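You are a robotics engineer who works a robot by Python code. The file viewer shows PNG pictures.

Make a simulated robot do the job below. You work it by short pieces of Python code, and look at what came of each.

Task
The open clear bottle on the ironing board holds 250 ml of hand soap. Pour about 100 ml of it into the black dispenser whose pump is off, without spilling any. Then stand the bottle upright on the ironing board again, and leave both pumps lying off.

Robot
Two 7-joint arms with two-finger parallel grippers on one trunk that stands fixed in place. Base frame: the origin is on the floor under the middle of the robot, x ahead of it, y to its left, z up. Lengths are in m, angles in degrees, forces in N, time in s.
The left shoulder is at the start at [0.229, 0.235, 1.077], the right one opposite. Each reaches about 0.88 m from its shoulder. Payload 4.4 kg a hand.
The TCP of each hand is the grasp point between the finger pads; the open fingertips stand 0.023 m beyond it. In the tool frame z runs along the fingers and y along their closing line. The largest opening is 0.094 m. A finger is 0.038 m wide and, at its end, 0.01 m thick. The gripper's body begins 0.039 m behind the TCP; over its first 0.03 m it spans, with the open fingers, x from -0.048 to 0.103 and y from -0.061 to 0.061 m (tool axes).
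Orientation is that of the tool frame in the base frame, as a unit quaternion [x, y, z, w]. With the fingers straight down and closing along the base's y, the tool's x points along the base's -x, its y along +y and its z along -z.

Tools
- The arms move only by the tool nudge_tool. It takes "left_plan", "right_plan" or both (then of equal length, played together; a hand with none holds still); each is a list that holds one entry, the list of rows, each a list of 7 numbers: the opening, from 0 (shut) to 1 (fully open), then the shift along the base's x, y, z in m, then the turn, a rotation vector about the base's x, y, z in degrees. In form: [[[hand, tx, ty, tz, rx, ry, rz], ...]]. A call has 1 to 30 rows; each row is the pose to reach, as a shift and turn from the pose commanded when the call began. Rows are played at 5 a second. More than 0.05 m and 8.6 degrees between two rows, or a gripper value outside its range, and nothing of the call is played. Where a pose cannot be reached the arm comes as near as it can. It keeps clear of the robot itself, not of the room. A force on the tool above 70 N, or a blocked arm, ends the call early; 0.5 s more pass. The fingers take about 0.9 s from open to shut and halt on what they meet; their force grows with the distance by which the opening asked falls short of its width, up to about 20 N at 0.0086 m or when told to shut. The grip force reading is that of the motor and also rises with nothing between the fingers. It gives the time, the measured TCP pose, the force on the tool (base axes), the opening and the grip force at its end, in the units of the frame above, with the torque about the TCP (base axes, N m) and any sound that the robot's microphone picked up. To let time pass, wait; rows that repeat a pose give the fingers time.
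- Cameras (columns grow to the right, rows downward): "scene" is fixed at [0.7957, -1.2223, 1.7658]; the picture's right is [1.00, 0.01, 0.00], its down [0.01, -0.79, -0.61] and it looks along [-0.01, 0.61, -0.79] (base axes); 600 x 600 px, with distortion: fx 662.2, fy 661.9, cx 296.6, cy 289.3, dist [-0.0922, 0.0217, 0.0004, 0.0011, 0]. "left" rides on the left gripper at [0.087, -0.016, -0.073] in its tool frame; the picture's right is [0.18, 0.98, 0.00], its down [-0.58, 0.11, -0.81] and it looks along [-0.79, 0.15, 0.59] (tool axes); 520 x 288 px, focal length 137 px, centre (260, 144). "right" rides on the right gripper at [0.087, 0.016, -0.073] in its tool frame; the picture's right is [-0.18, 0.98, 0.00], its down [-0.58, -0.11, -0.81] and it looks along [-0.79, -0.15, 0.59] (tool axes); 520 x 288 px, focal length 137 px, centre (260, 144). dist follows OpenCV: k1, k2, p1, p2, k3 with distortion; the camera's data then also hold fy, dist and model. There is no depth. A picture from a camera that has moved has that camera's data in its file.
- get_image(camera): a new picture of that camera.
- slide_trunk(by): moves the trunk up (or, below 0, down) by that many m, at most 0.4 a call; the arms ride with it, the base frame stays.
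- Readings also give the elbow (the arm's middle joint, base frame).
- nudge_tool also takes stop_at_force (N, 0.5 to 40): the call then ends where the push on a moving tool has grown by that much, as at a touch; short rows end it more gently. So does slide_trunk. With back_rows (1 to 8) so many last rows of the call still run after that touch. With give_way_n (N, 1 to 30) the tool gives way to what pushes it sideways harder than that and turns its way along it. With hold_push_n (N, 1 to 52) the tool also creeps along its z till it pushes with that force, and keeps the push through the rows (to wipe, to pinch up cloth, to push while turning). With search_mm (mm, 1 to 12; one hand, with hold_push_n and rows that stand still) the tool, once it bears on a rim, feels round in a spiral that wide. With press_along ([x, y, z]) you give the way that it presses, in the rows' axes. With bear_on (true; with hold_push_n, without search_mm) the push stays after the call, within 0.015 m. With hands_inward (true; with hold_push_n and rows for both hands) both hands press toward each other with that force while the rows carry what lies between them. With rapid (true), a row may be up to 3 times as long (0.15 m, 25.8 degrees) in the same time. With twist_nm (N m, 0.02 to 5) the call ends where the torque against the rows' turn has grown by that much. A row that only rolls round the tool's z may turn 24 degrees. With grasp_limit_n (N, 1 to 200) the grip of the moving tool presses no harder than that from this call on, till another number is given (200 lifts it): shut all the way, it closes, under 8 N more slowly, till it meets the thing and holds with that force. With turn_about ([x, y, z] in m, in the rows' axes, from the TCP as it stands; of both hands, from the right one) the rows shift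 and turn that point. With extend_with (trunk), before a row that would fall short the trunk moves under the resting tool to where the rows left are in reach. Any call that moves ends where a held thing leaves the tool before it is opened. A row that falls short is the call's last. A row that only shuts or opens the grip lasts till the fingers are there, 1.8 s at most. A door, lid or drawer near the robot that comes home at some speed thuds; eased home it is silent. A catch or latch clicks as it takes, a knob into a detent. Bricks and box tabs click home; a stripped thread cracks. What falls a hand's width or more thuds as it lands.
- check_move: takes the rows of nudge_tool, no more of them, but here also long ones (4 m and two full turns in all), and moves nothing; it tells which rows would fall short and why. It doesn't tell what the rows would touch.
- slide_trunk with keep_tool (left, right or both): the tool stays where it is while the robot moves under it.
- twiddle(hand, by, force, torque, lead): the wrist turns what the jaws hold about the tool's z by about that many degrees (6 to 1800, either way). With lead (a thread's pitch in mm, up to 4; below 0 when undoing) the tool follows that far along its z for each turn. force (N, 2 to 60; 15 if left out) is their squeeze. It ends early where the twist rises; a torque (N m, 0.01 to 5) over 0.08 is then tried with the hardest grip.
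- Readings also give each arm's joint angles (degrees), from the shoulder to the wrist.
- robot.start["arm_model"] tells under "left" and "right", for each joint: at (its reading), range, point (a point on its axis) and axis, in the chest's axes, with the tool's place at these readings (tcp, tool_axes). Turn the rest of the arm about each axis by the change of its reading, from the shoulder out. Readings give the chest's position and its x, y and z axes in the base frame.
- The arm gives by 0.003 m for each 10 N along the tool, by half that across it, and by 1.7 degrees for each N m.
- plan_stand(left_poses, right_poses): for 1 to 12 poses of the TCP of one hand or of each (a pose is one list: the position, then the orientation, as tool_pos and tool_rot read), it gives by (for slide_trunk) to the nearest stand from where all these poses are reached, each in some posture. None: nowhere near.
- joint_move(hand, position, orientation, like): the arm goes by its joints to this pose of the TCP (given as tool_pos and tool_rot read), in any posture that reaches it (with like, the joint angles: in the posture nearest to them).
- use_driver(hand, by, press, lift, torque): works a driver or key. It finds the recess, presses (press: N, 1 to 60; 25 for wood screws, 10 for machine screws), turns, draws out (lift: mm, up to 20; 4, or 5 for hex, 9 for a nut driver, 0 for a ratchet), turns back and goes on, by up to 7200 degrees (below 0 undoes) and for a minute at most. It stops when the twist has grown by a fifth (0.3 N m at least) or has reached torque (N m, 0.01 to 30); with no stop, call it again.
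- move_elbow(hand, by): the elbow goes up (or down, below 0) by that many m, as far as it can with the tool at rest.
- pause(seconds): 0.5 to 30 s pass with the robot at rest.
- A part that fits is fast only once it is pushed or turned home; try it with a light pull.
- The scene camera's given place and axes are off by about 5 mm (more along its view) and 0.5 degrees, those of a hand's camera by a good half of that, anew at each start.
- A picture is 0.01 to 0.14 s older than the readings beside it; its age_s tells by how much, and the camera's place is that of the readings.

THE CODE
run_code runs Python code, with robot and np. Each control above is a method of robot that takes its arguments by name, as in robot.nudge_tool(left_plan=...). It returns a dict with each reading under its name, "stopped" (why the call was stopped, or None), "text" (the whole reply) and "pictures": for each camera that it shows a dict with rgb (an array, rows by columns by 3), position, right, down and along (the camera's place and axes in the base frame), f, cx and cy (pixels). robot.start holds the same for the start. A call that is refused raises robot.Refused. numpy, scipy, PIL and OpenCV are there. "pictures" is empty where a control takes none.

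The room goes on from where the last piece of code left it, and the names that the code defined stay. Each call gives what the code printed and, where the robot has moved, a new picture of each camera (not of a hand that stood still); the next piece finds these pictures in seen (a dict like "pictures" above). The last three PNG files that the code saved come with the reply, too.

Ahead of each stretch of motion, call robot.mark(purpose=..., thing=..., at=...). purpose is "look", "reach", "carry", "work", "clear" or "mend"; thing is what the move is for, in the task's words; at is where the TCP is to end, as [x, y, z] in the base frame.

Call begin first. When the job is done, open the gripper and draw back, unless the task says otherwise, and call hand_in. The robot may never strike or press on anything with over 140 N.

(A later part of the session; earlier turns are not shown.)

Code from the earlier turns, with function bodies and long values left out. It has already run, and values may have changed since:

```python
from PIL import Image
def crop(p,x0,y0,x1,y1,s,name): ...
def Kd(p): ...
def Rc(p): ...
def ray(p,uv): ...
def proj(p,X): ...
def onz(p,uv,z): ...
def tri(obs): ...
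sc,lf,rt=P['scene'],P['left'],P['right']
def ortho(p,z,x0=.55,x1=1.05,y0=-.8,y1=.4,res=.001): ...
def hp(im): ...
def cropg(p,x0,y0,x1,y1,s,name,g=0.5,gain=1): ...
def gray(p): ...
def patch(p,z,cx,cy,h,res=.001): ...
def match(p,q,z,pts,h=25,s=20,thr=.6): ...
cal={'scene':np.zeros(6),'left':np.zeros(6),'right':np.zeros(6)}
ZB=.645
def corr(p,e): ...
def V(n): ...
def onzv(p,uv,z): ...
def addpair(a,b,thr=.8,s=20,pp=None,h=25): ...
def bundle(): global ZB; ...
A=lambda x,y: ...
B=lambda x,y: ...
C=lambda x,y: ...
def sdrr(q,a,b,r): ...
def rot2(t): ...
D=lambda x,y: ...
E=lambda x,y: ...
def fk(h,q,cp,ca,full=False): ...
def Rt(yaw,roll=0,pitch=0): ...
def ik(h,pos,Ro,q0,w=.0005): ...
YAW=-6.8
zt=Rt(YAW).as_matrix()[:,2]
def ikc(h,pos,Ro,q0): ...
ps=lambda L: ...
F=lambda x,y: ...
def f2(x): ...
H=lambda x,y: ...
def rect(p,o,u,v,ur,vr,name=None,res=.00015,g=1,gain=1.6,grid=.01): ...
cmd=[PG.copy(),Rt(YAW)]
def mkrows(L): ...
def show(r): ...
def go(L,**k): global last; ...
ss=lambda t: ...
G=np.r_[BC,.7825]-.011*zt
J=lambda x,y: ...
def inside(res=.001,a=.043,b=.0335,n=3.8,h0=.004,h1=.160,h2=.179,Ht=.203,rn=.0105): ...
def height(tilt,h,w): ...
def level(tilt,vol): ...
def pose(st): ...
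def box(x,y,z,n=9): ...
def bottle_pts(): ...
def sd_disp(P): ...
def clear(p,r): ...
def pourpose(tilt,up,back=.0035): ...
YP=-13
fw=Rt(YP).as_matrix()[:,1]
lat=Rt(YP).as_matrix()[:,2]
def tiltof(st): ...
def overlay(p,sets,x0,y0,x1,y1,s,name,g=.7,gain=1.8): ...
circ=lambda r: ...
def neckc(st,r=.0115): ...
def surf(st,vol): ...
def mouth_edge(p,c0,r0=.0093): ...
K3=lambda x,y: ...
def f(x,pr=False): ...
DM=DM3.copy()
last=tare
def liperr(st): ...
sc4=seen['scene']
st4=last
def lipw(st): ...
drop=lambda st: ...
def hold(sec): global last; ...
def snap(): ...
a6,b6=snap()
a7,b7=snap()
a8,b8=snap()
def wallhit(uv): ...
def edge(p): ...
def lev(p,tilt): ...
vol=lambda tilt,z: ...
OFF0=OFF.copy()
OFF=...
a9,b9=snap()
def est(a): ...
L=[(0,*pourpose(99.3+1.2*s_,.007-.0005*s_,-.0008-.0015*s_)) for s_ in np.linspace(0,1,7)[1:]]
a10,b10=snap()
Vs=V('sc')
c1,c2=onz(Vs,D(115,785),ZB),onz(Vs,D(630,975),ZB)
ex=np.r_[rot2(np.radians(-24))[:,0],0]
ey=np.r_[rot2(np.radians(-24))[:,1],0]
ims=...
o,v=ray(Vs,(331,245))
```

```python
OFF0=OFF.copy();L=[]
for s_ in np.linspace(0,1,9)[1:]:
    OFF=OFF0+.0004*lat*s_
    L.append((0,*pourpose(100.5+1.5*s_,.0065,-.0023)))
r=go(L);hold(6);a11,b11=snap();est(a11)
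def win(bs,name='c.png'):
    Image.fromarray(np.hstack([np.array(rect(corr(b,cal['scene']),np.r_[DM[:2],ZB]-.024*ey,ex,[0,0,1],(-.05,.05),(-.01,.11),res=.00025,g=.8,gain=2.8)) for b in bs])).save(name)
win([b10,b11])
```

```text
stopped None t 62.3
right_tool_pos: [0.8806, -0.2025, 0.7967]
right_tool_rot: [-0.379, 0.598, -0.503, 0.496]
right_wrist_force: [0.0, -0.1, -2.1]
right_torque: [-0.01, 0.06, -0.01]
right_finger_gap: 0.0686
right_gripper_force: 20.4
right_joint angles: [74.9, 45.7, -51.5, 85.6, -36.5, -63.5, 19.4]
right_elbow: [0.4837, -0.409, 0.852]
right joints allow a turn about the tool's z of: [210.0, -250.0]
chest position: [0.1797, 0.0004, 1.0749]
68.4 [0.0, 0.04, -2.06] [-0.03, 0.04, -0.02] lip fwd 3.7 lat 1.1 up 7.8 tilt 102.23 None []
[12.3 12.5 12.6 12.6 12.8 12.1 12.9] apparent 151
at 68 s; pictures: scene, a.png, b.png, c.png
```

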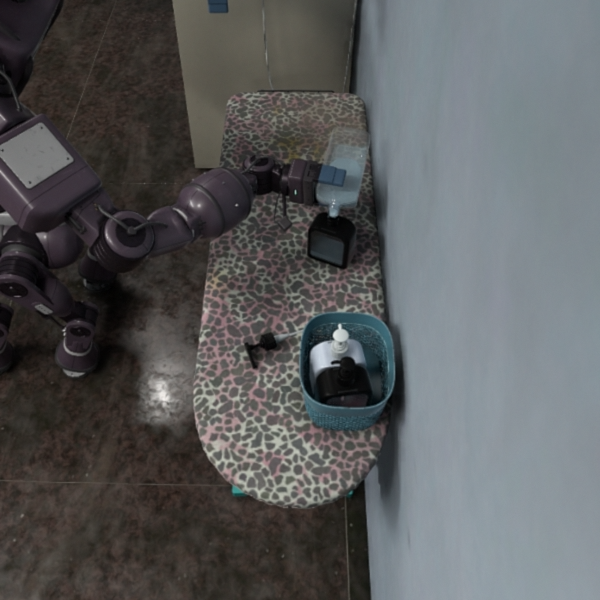

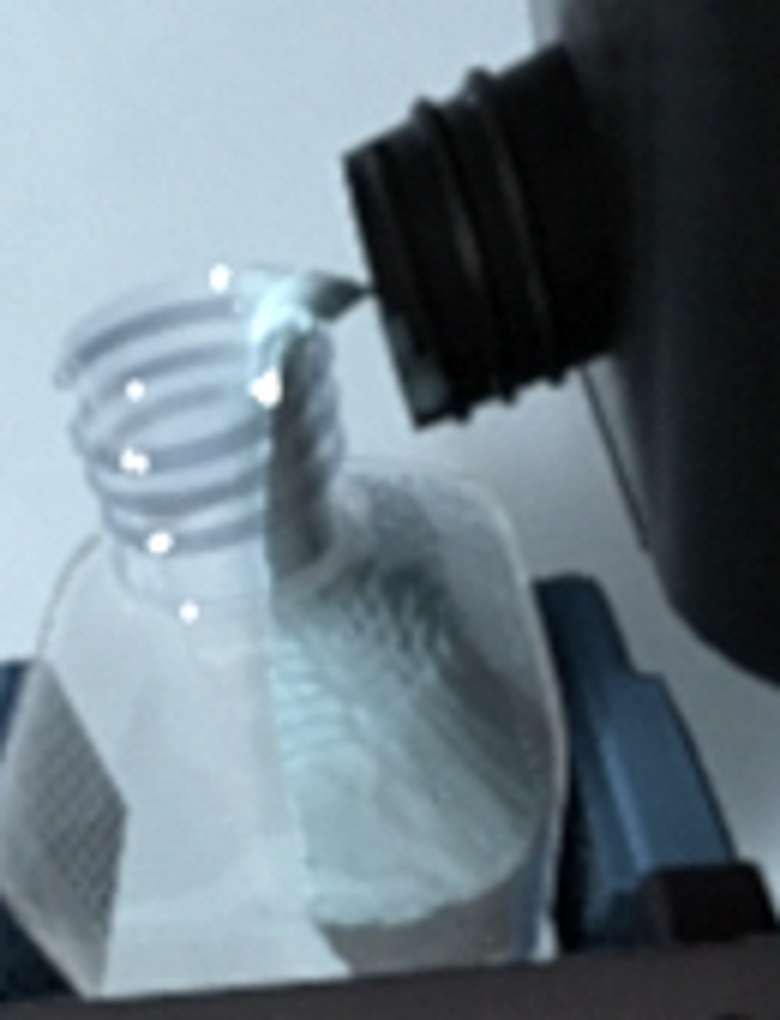

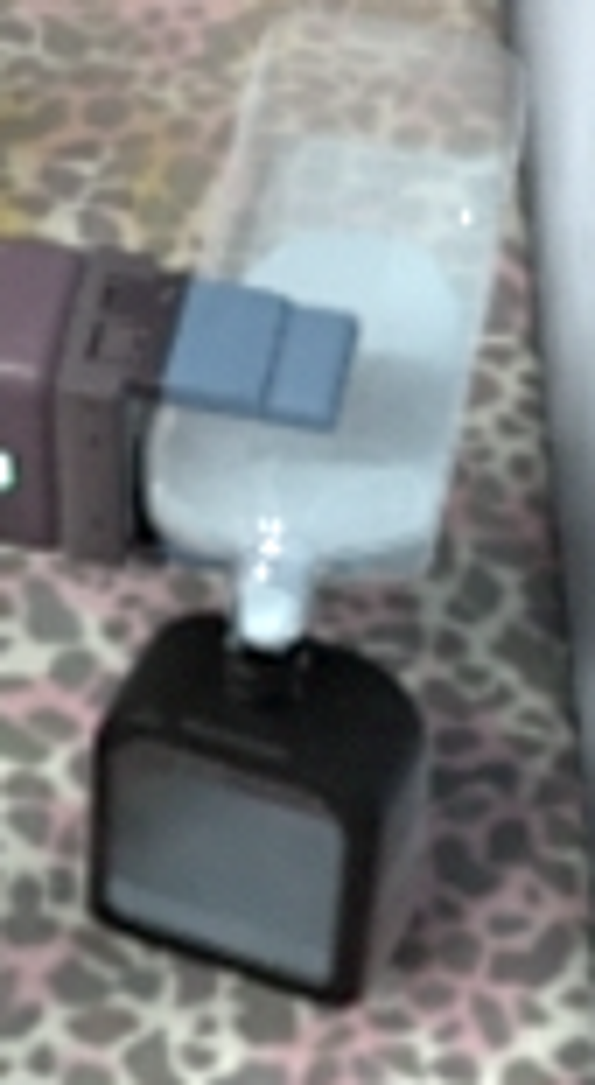

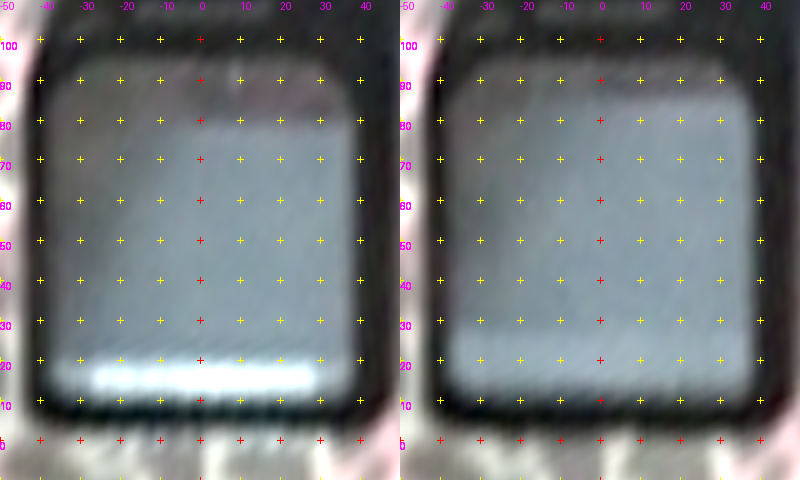

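```python
L=[(0,*pourpose(102-15*ss(s_),.0065+.0075*ss(s_)**2,-.0023+.0013*ss(s_))) for s_ in np.linspace(0,1,9)[1:]]
r=go(L);hold(7);a12,b12=snap();win([b11,b12]);print(clear(*pose(last)))
```

```text
stopped None t 71.0
right_tool_pos: [0.8818, -0.1963, 0.7891]
right_tool_rot: [0.455, -0.543, 0.564, -0.425]
right_wrist_force: [0.3, 0.4, -1.4]
right_torque: [-0.11, 0.04, -0.01]
right_finger_gap: 0.0686
right_gripper_force: 19.9
right_joint angles: [77.5, 46.2, -56.6, 84.2, -35.4, -65.2, 8.0]
right_elbow: [0.492, -0.4095, 0.8666]
right joints allow a turn about the tool's z of: [220.0, -230.0]
chest position: [0.1793, 0.0004, 1.0754]
78.0 [0.11, 0.09, -1.9] [-0.11, 0.05, -0.02] lip fwd 1.3 lat 0.9 up 15.5 tilt 87.00 None []
{'bottle': 9.6, 'finger': 4.0, 'body': 5.5, 'cam': 10.7, 'zmin': 0.746, 'xmax': 0.968, 'lowymax': None}
at 78 s; pictures: scene, right, a.png, b.png, c.png
```

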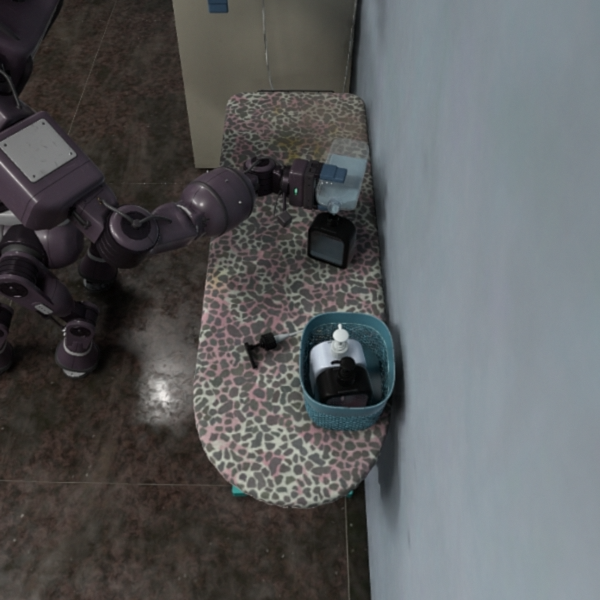

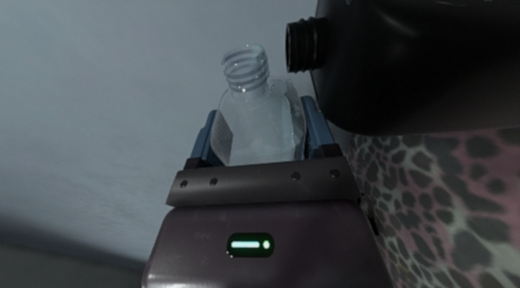

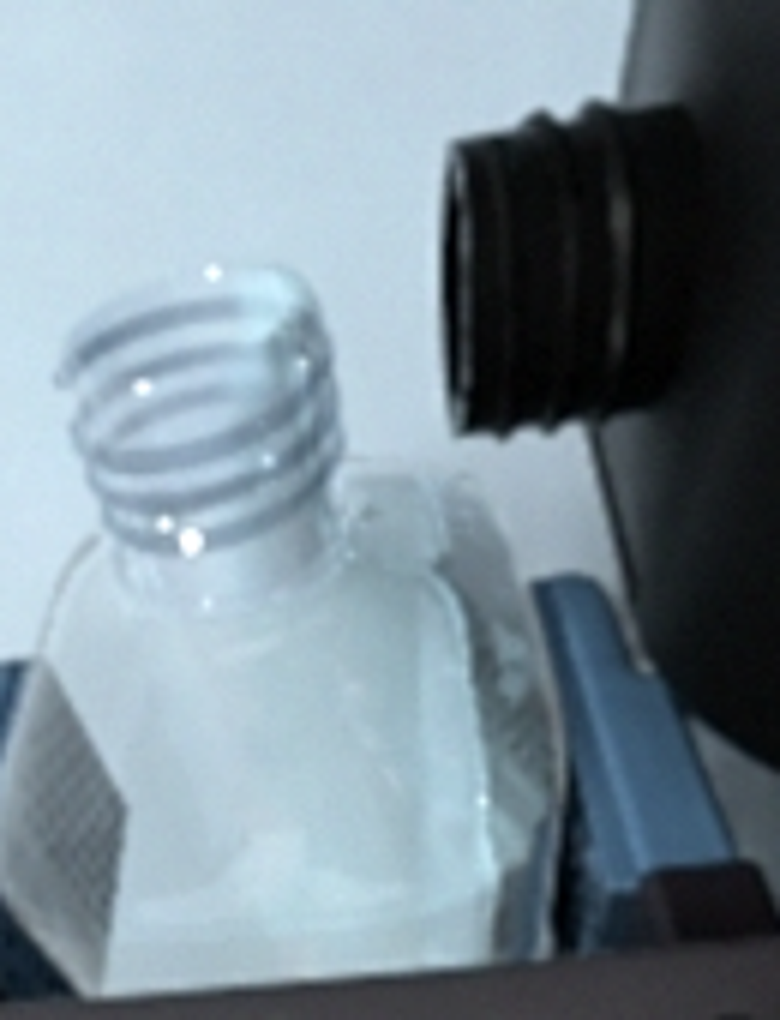

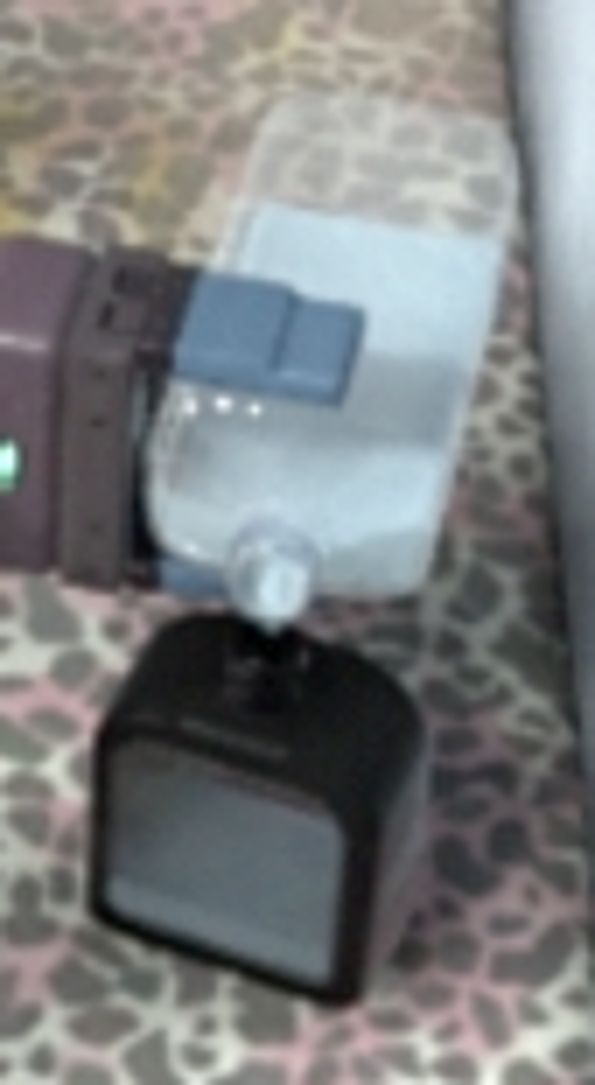

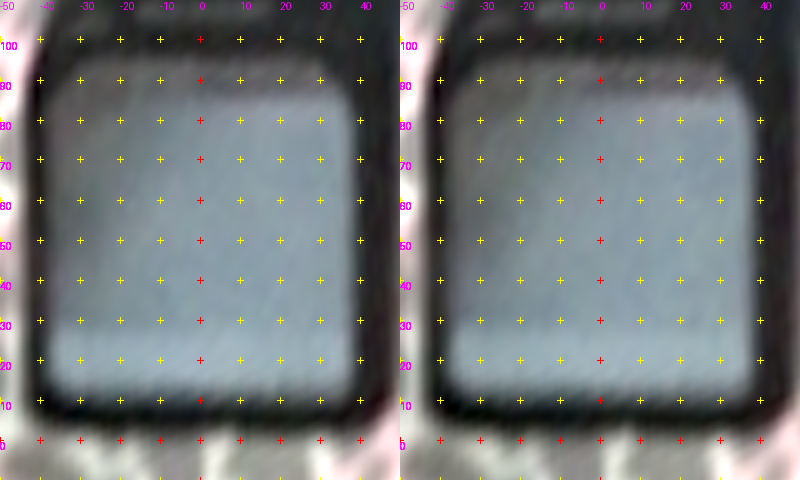

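```python
st12=last
overlay(corr(a12,cal['right']),[(surf(st12,v)[::3],c) for v,c in((180,(255,255,0)),(150,(255,0,0)),(120,(0,0,255)))],255,70,325,170,10,'a.png',1.2,2)
overlay(corr(b12,cal['scene']),[(surf(st12,v)[:6],c) for v,c in((180,(255,255,0)),(150,(255,0,0)),(120,(0,0,255)))],320,135,375,175,16,'b.png',1.2,1.6)
overlay(corr(sc4,cal['scene']),[(surf(st4,v)[:6],c) for v,c in((250,(255,0,0)),)],320,135,375,175,16,'c.png',1.2,1.6)
```

```text
at 78 s; pictures: a.png, b.png, c.png
```

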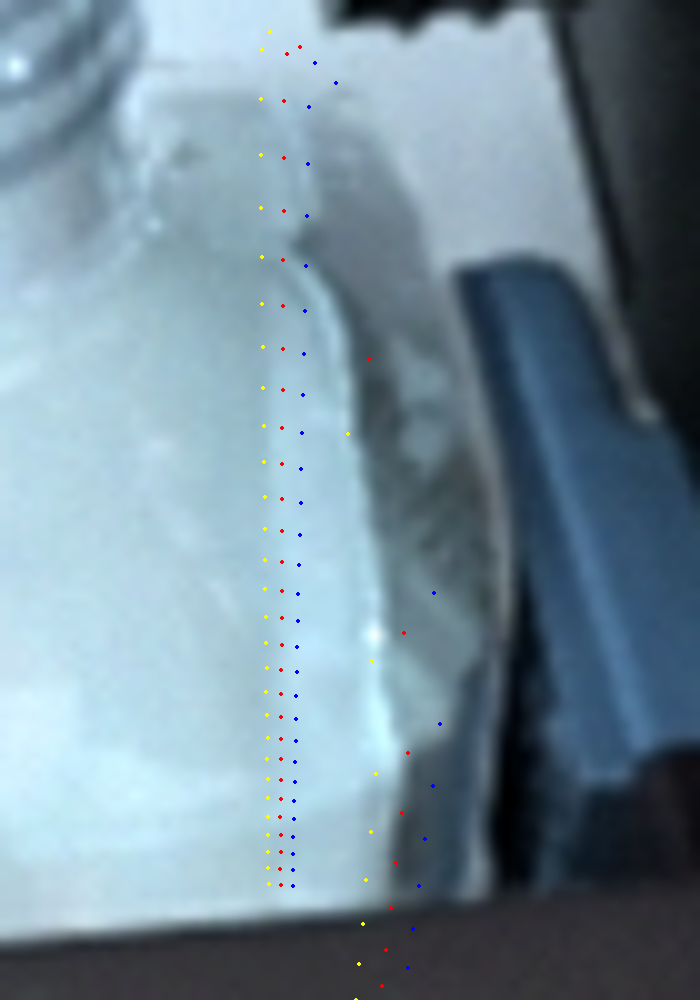

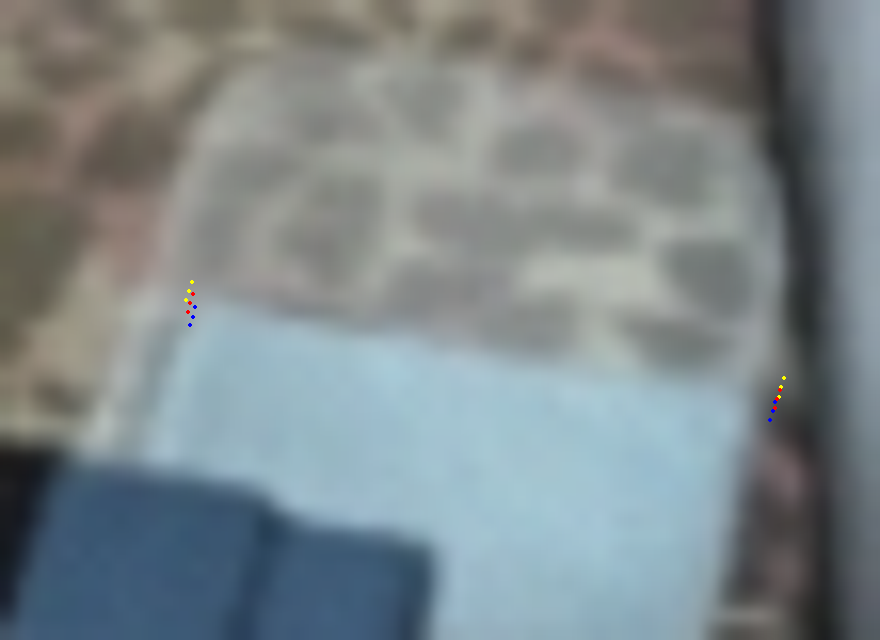

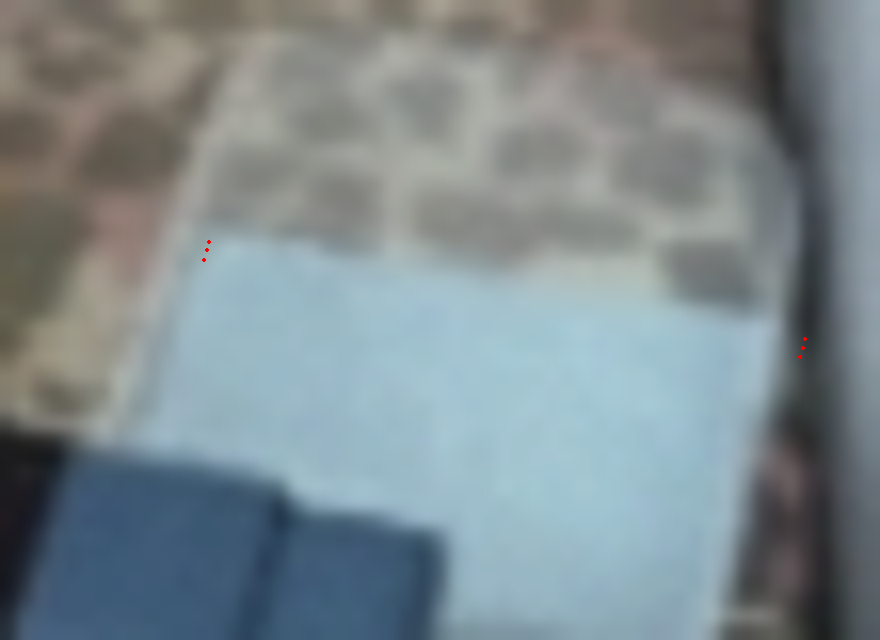

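```python
from scipy.interpolate import PchipInterpolator
OFFk=OFF.copy()
wp=[(0,cmd[0],87),(.1,pourpose(80,.028,.009)[0],80),(.22,pourpose(70,.05,.018)[0],70),(.55,np.array([.84,-.128,.828]),34),(.85,G+[.002,-.003,.034],2),(1,G+[0,0,.007],0)]
sp=PchipInterpolator([w[0] for w in wp],[np.r_[w[1],w[2]] for w in wp])
L=[]
for s_ in np.linspace(0,1,27)[1:]:
    v=sp(ss(s_));r_=Rt(YAW+(YP-YAW)*min(1,v[3]/70),v[3]);L.append((0,v[:3],r_))
cl=[clear(p,r_) for _,p,r_ in L]
mn=min(min(c[k] for k in('bottle','finger','body','cam')) for c in cl);print(mn,[(c['zmin'],c['lowymax']) for c in cl])
assert mn>3
robot.mark(purpose='carry',thing='open clear bottle',at=[float(v) for v in G])
r=go(L)
```

```text
3.7 [(0.745, None), (0.744, None), (0.742, None), (0.739, None), (0.736, None), (0.732, None), (0.729, None), (0.724, None), (0.718, None), (0.712, None), (0.706, None), (0.7, None), (0.695, None), (0.69, None), (0.684, None), (0.68, -0.087), (0.677, -0.076), (0.676, -0.058), (0.674, -0.029), (0.672, -0.031), (0.667, -0.031), (0.661, -0.032), (0.655, -0.032), (0.651, -0.032), (0.648, -0.032), (0.647, -0.032)]
stopped None t 83.7
right_tool_pos: [0.7928, -0.0679, 0.7885]
right_tool_rot: [0.705, -0.041, 0.706, 0.044]
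right_wrist_force: [-0.5, 0.0, -0.8]
right_torque: [0.04, -0.02, -0.02]
right_finger_gap: 0.0686
right_gripper_force: 20.2
right_joint angles: [93.1, 42.9, -84.8, 96.3, -27.1, -87.1, -70.9]
right_elbow: [0.5508, -0.3598, 0.9177]
right joints allow a turn about the tool's z of: [300.0, -150.0]
chest position: [0.1796, 0.0003, 1.075]
at 84 s; pictures: scene, right
```

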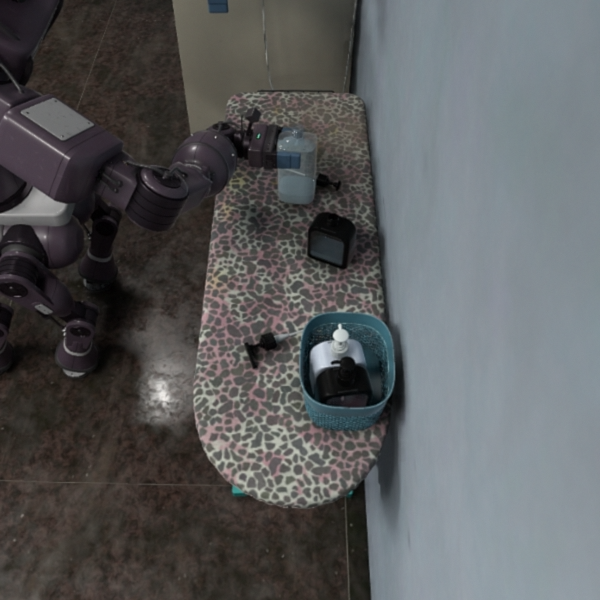

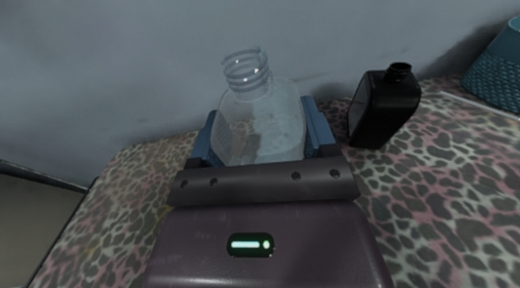

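```python
L=[(0,G+[0,0,z],Rt(YAW)) for z in(.0045,.0025,.001,0,-.001)]
r=go(L,stop_at_force=4)
```

```text
stopped None t 85.7
right_tool_pos: [0.7938, -0.0685, 0.7831]
right_tool_rot: [0.705, -0.042, 0.707, 0.043]
right_wrist_force: [0.7, -0.6, 1.4]
right_torque: [0.03, 0.01, 0.03]
right_finger_gap: 0.0686
right_gripper_force: 20.4
right_joint angles: [92.6, 42.5, -85.0, 95.4, -27.6, -86.8, -70.2]
right_elbow: [0.5481, -0.3571, 0.9114]
right joints allow a turn about the tool's z of: [300.0, -150.0]
chest position: [0.1791, 0.0004, 1.0753]
at 86 s; pictures: scene, right
```

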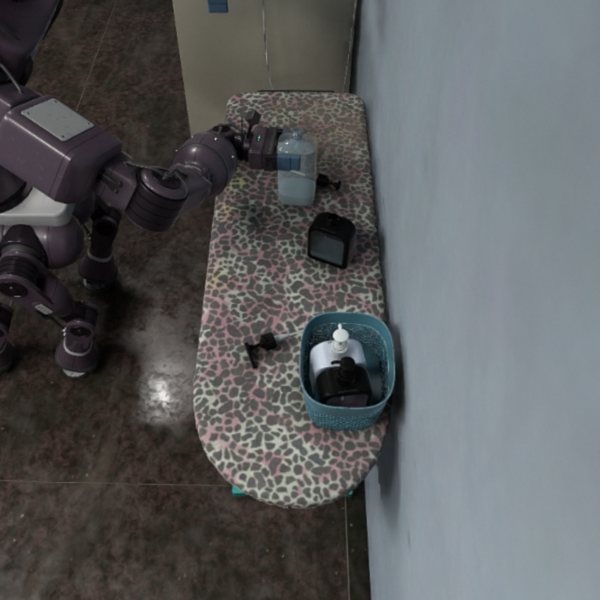

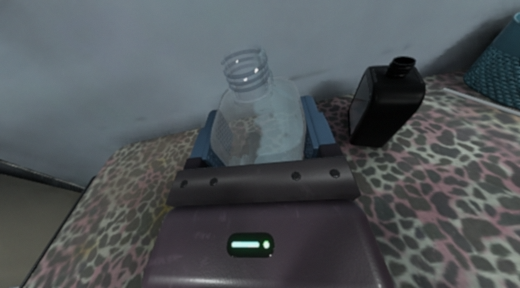

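```python
G1=cmd[0].copy();END=G-.125*zt+[0,0,.04]
L=[(1,G1,Rt(YAW))]
for t in np.linspace(0,1,10)[1:]:
    p=G1+(END-G1)*ss(t);p[2]=G1[2]+(END[2]-G1[2])*ss(t)**2;L.append((1,p,Rt(YAW)))
robot.mark(purpose='clear',thing='open clear bottle',at=[float(v) for v in END])
r=go(L)
a13=robot.get_image(camera='right')['pictures']['right'];b13=robot.get_image(camera='scene')['pictures']['scene']
cropg(a13,215,20,395,165,6,'a.png',.9,1.7)
Image.fromarray(np.hstack([np.asarray(p['rgb'])[110:440,230:400] for p in(sc,b13)]).astype(np.uint8)).resize((340*4,330*4),Image.BICUBIC).save('b.png')
win([b12,b13])
```

```text
stopped None t 89.9
right_tool_pos: [0.6687, -0.0521, 0.8239]
right_tool_rot: [0.706, -0.041, 0.706, 0.043]
right_wrist_force: [0.1, 0.6, 0.2]
right_torque: [-0.01, 0.0, 0.0]
right_finger_gap: 0.0936
right_gripper_force: 0.1
right_joint angles: [90.3, 43.6, -86.1, 117.9, -31.2, -105.9, -79.4]
right_elbow: [0.536, -0.3666, 0.9019]
right joints allow a turn about the tool's z of: [300.0, -160.0]
chest position: [0.1795, 0.0004, 1.0749]
at 90 s; pictures: scene, right, a.png, b.png, c.png
```

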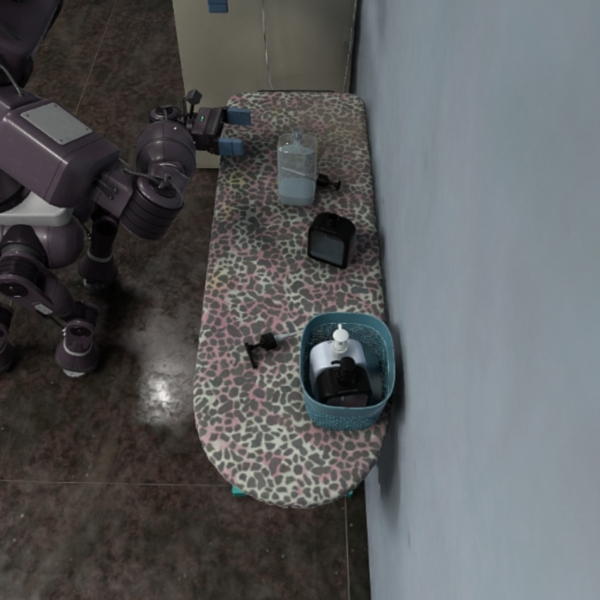

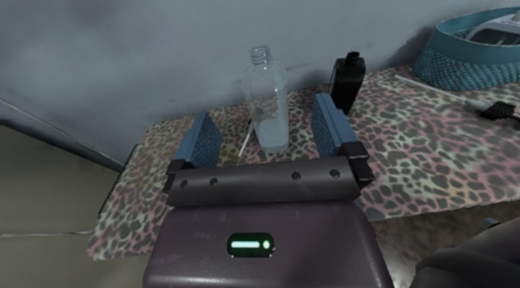

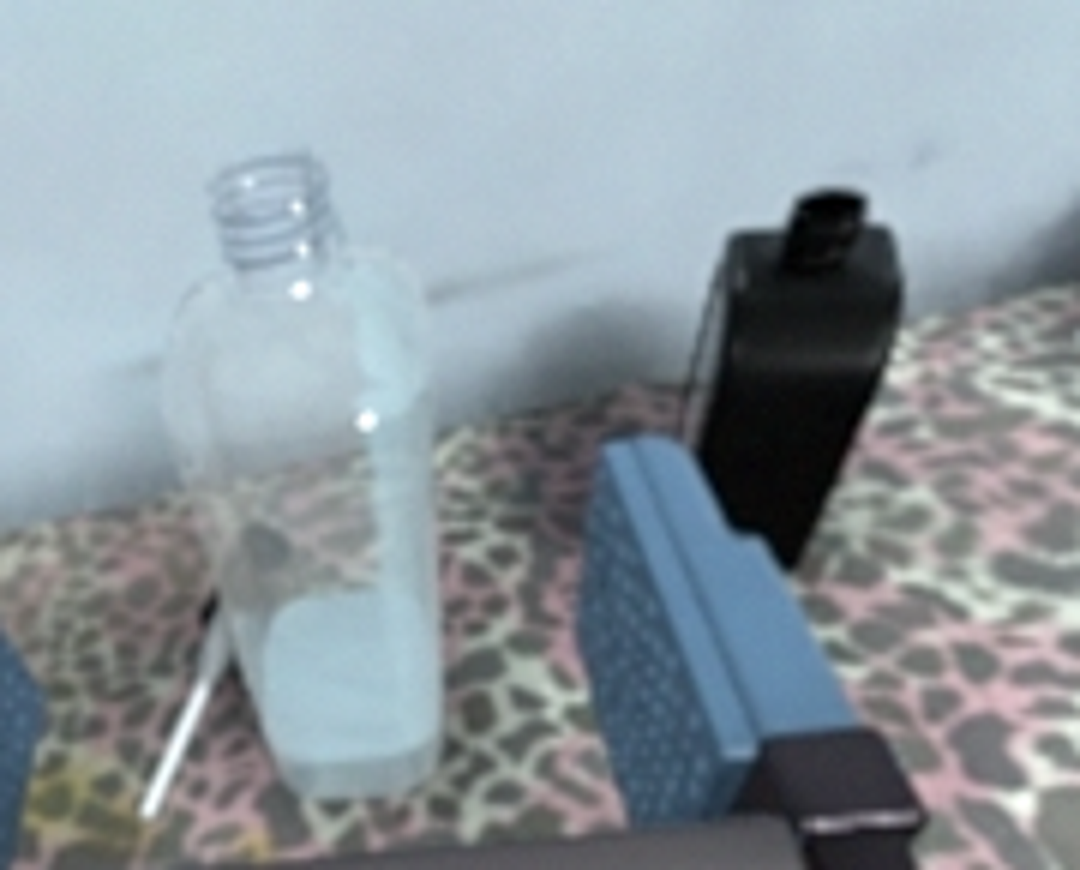

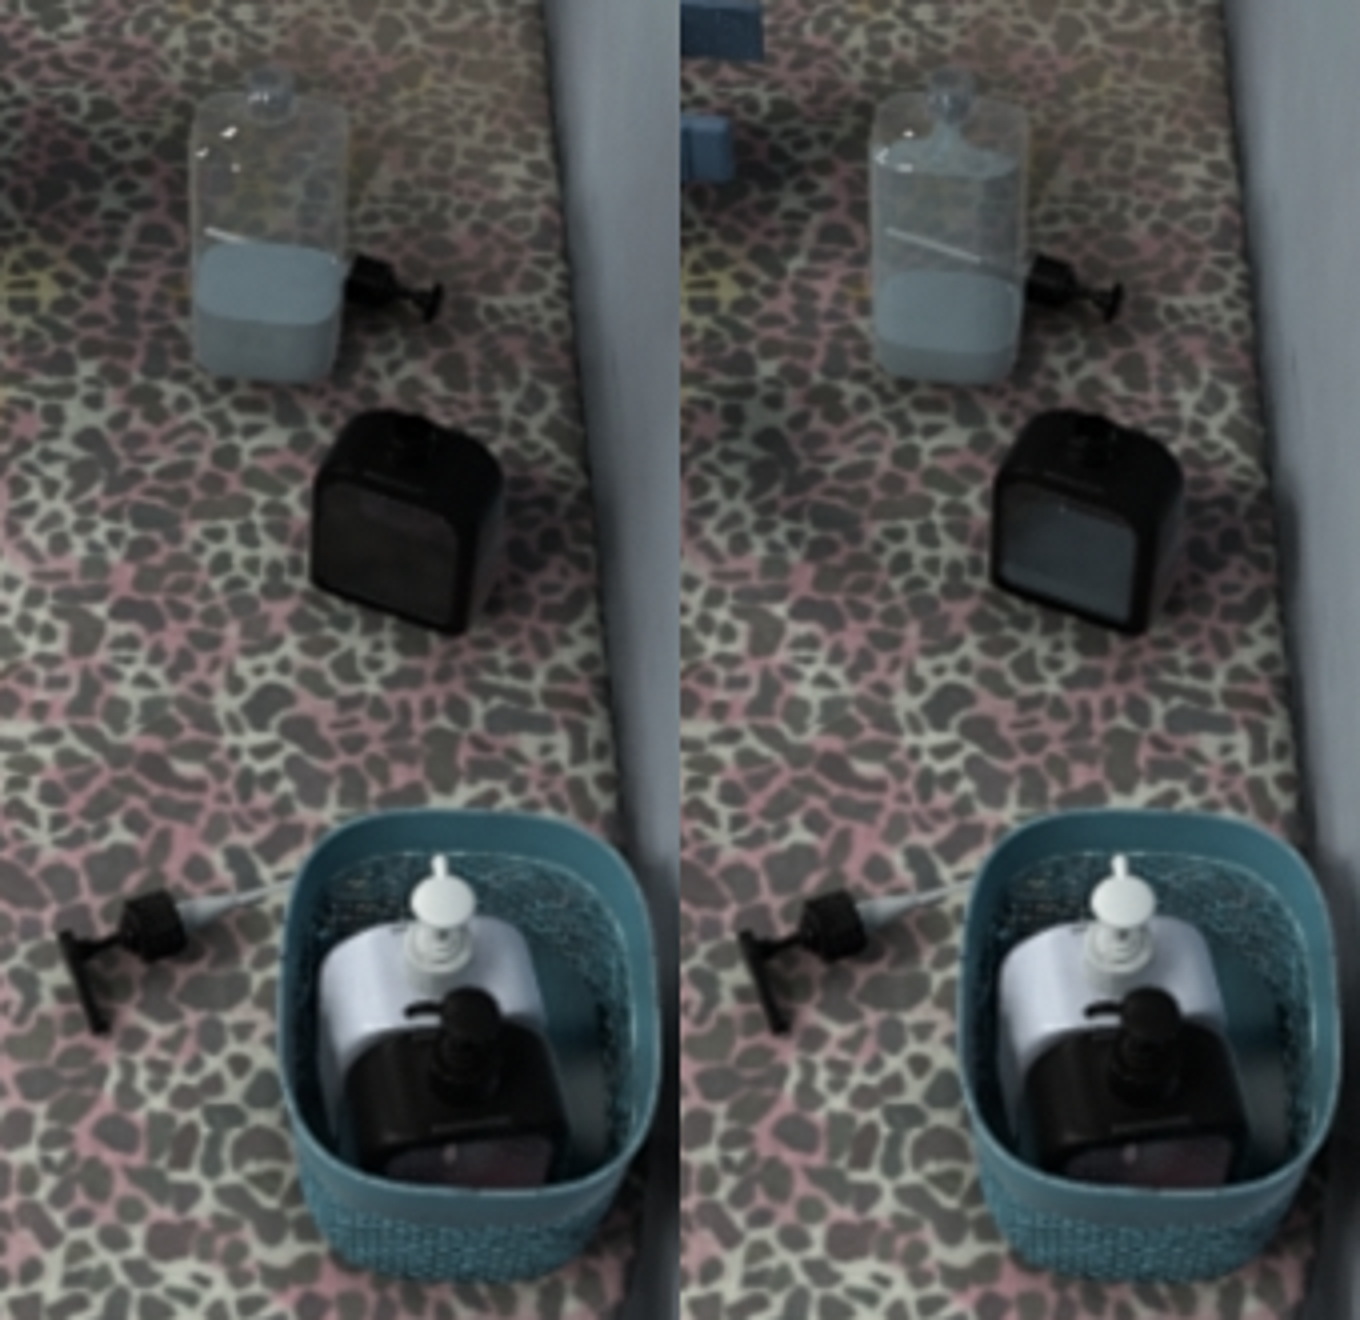

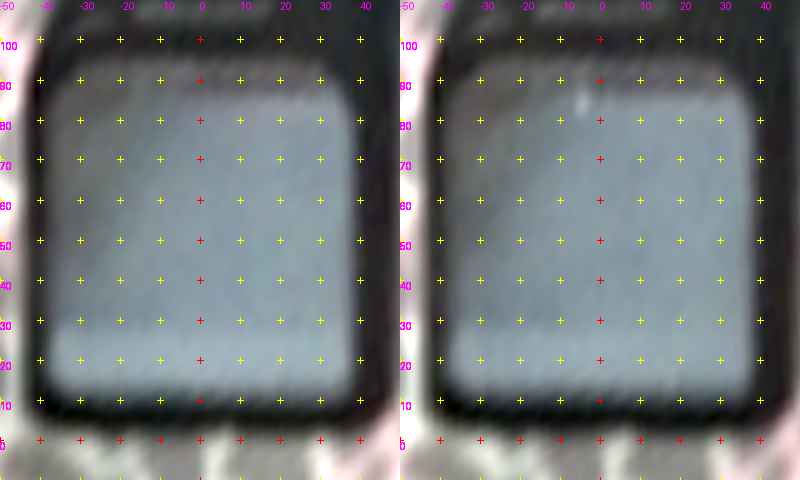

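Request:
hand_in()

```text
Handed in.
```

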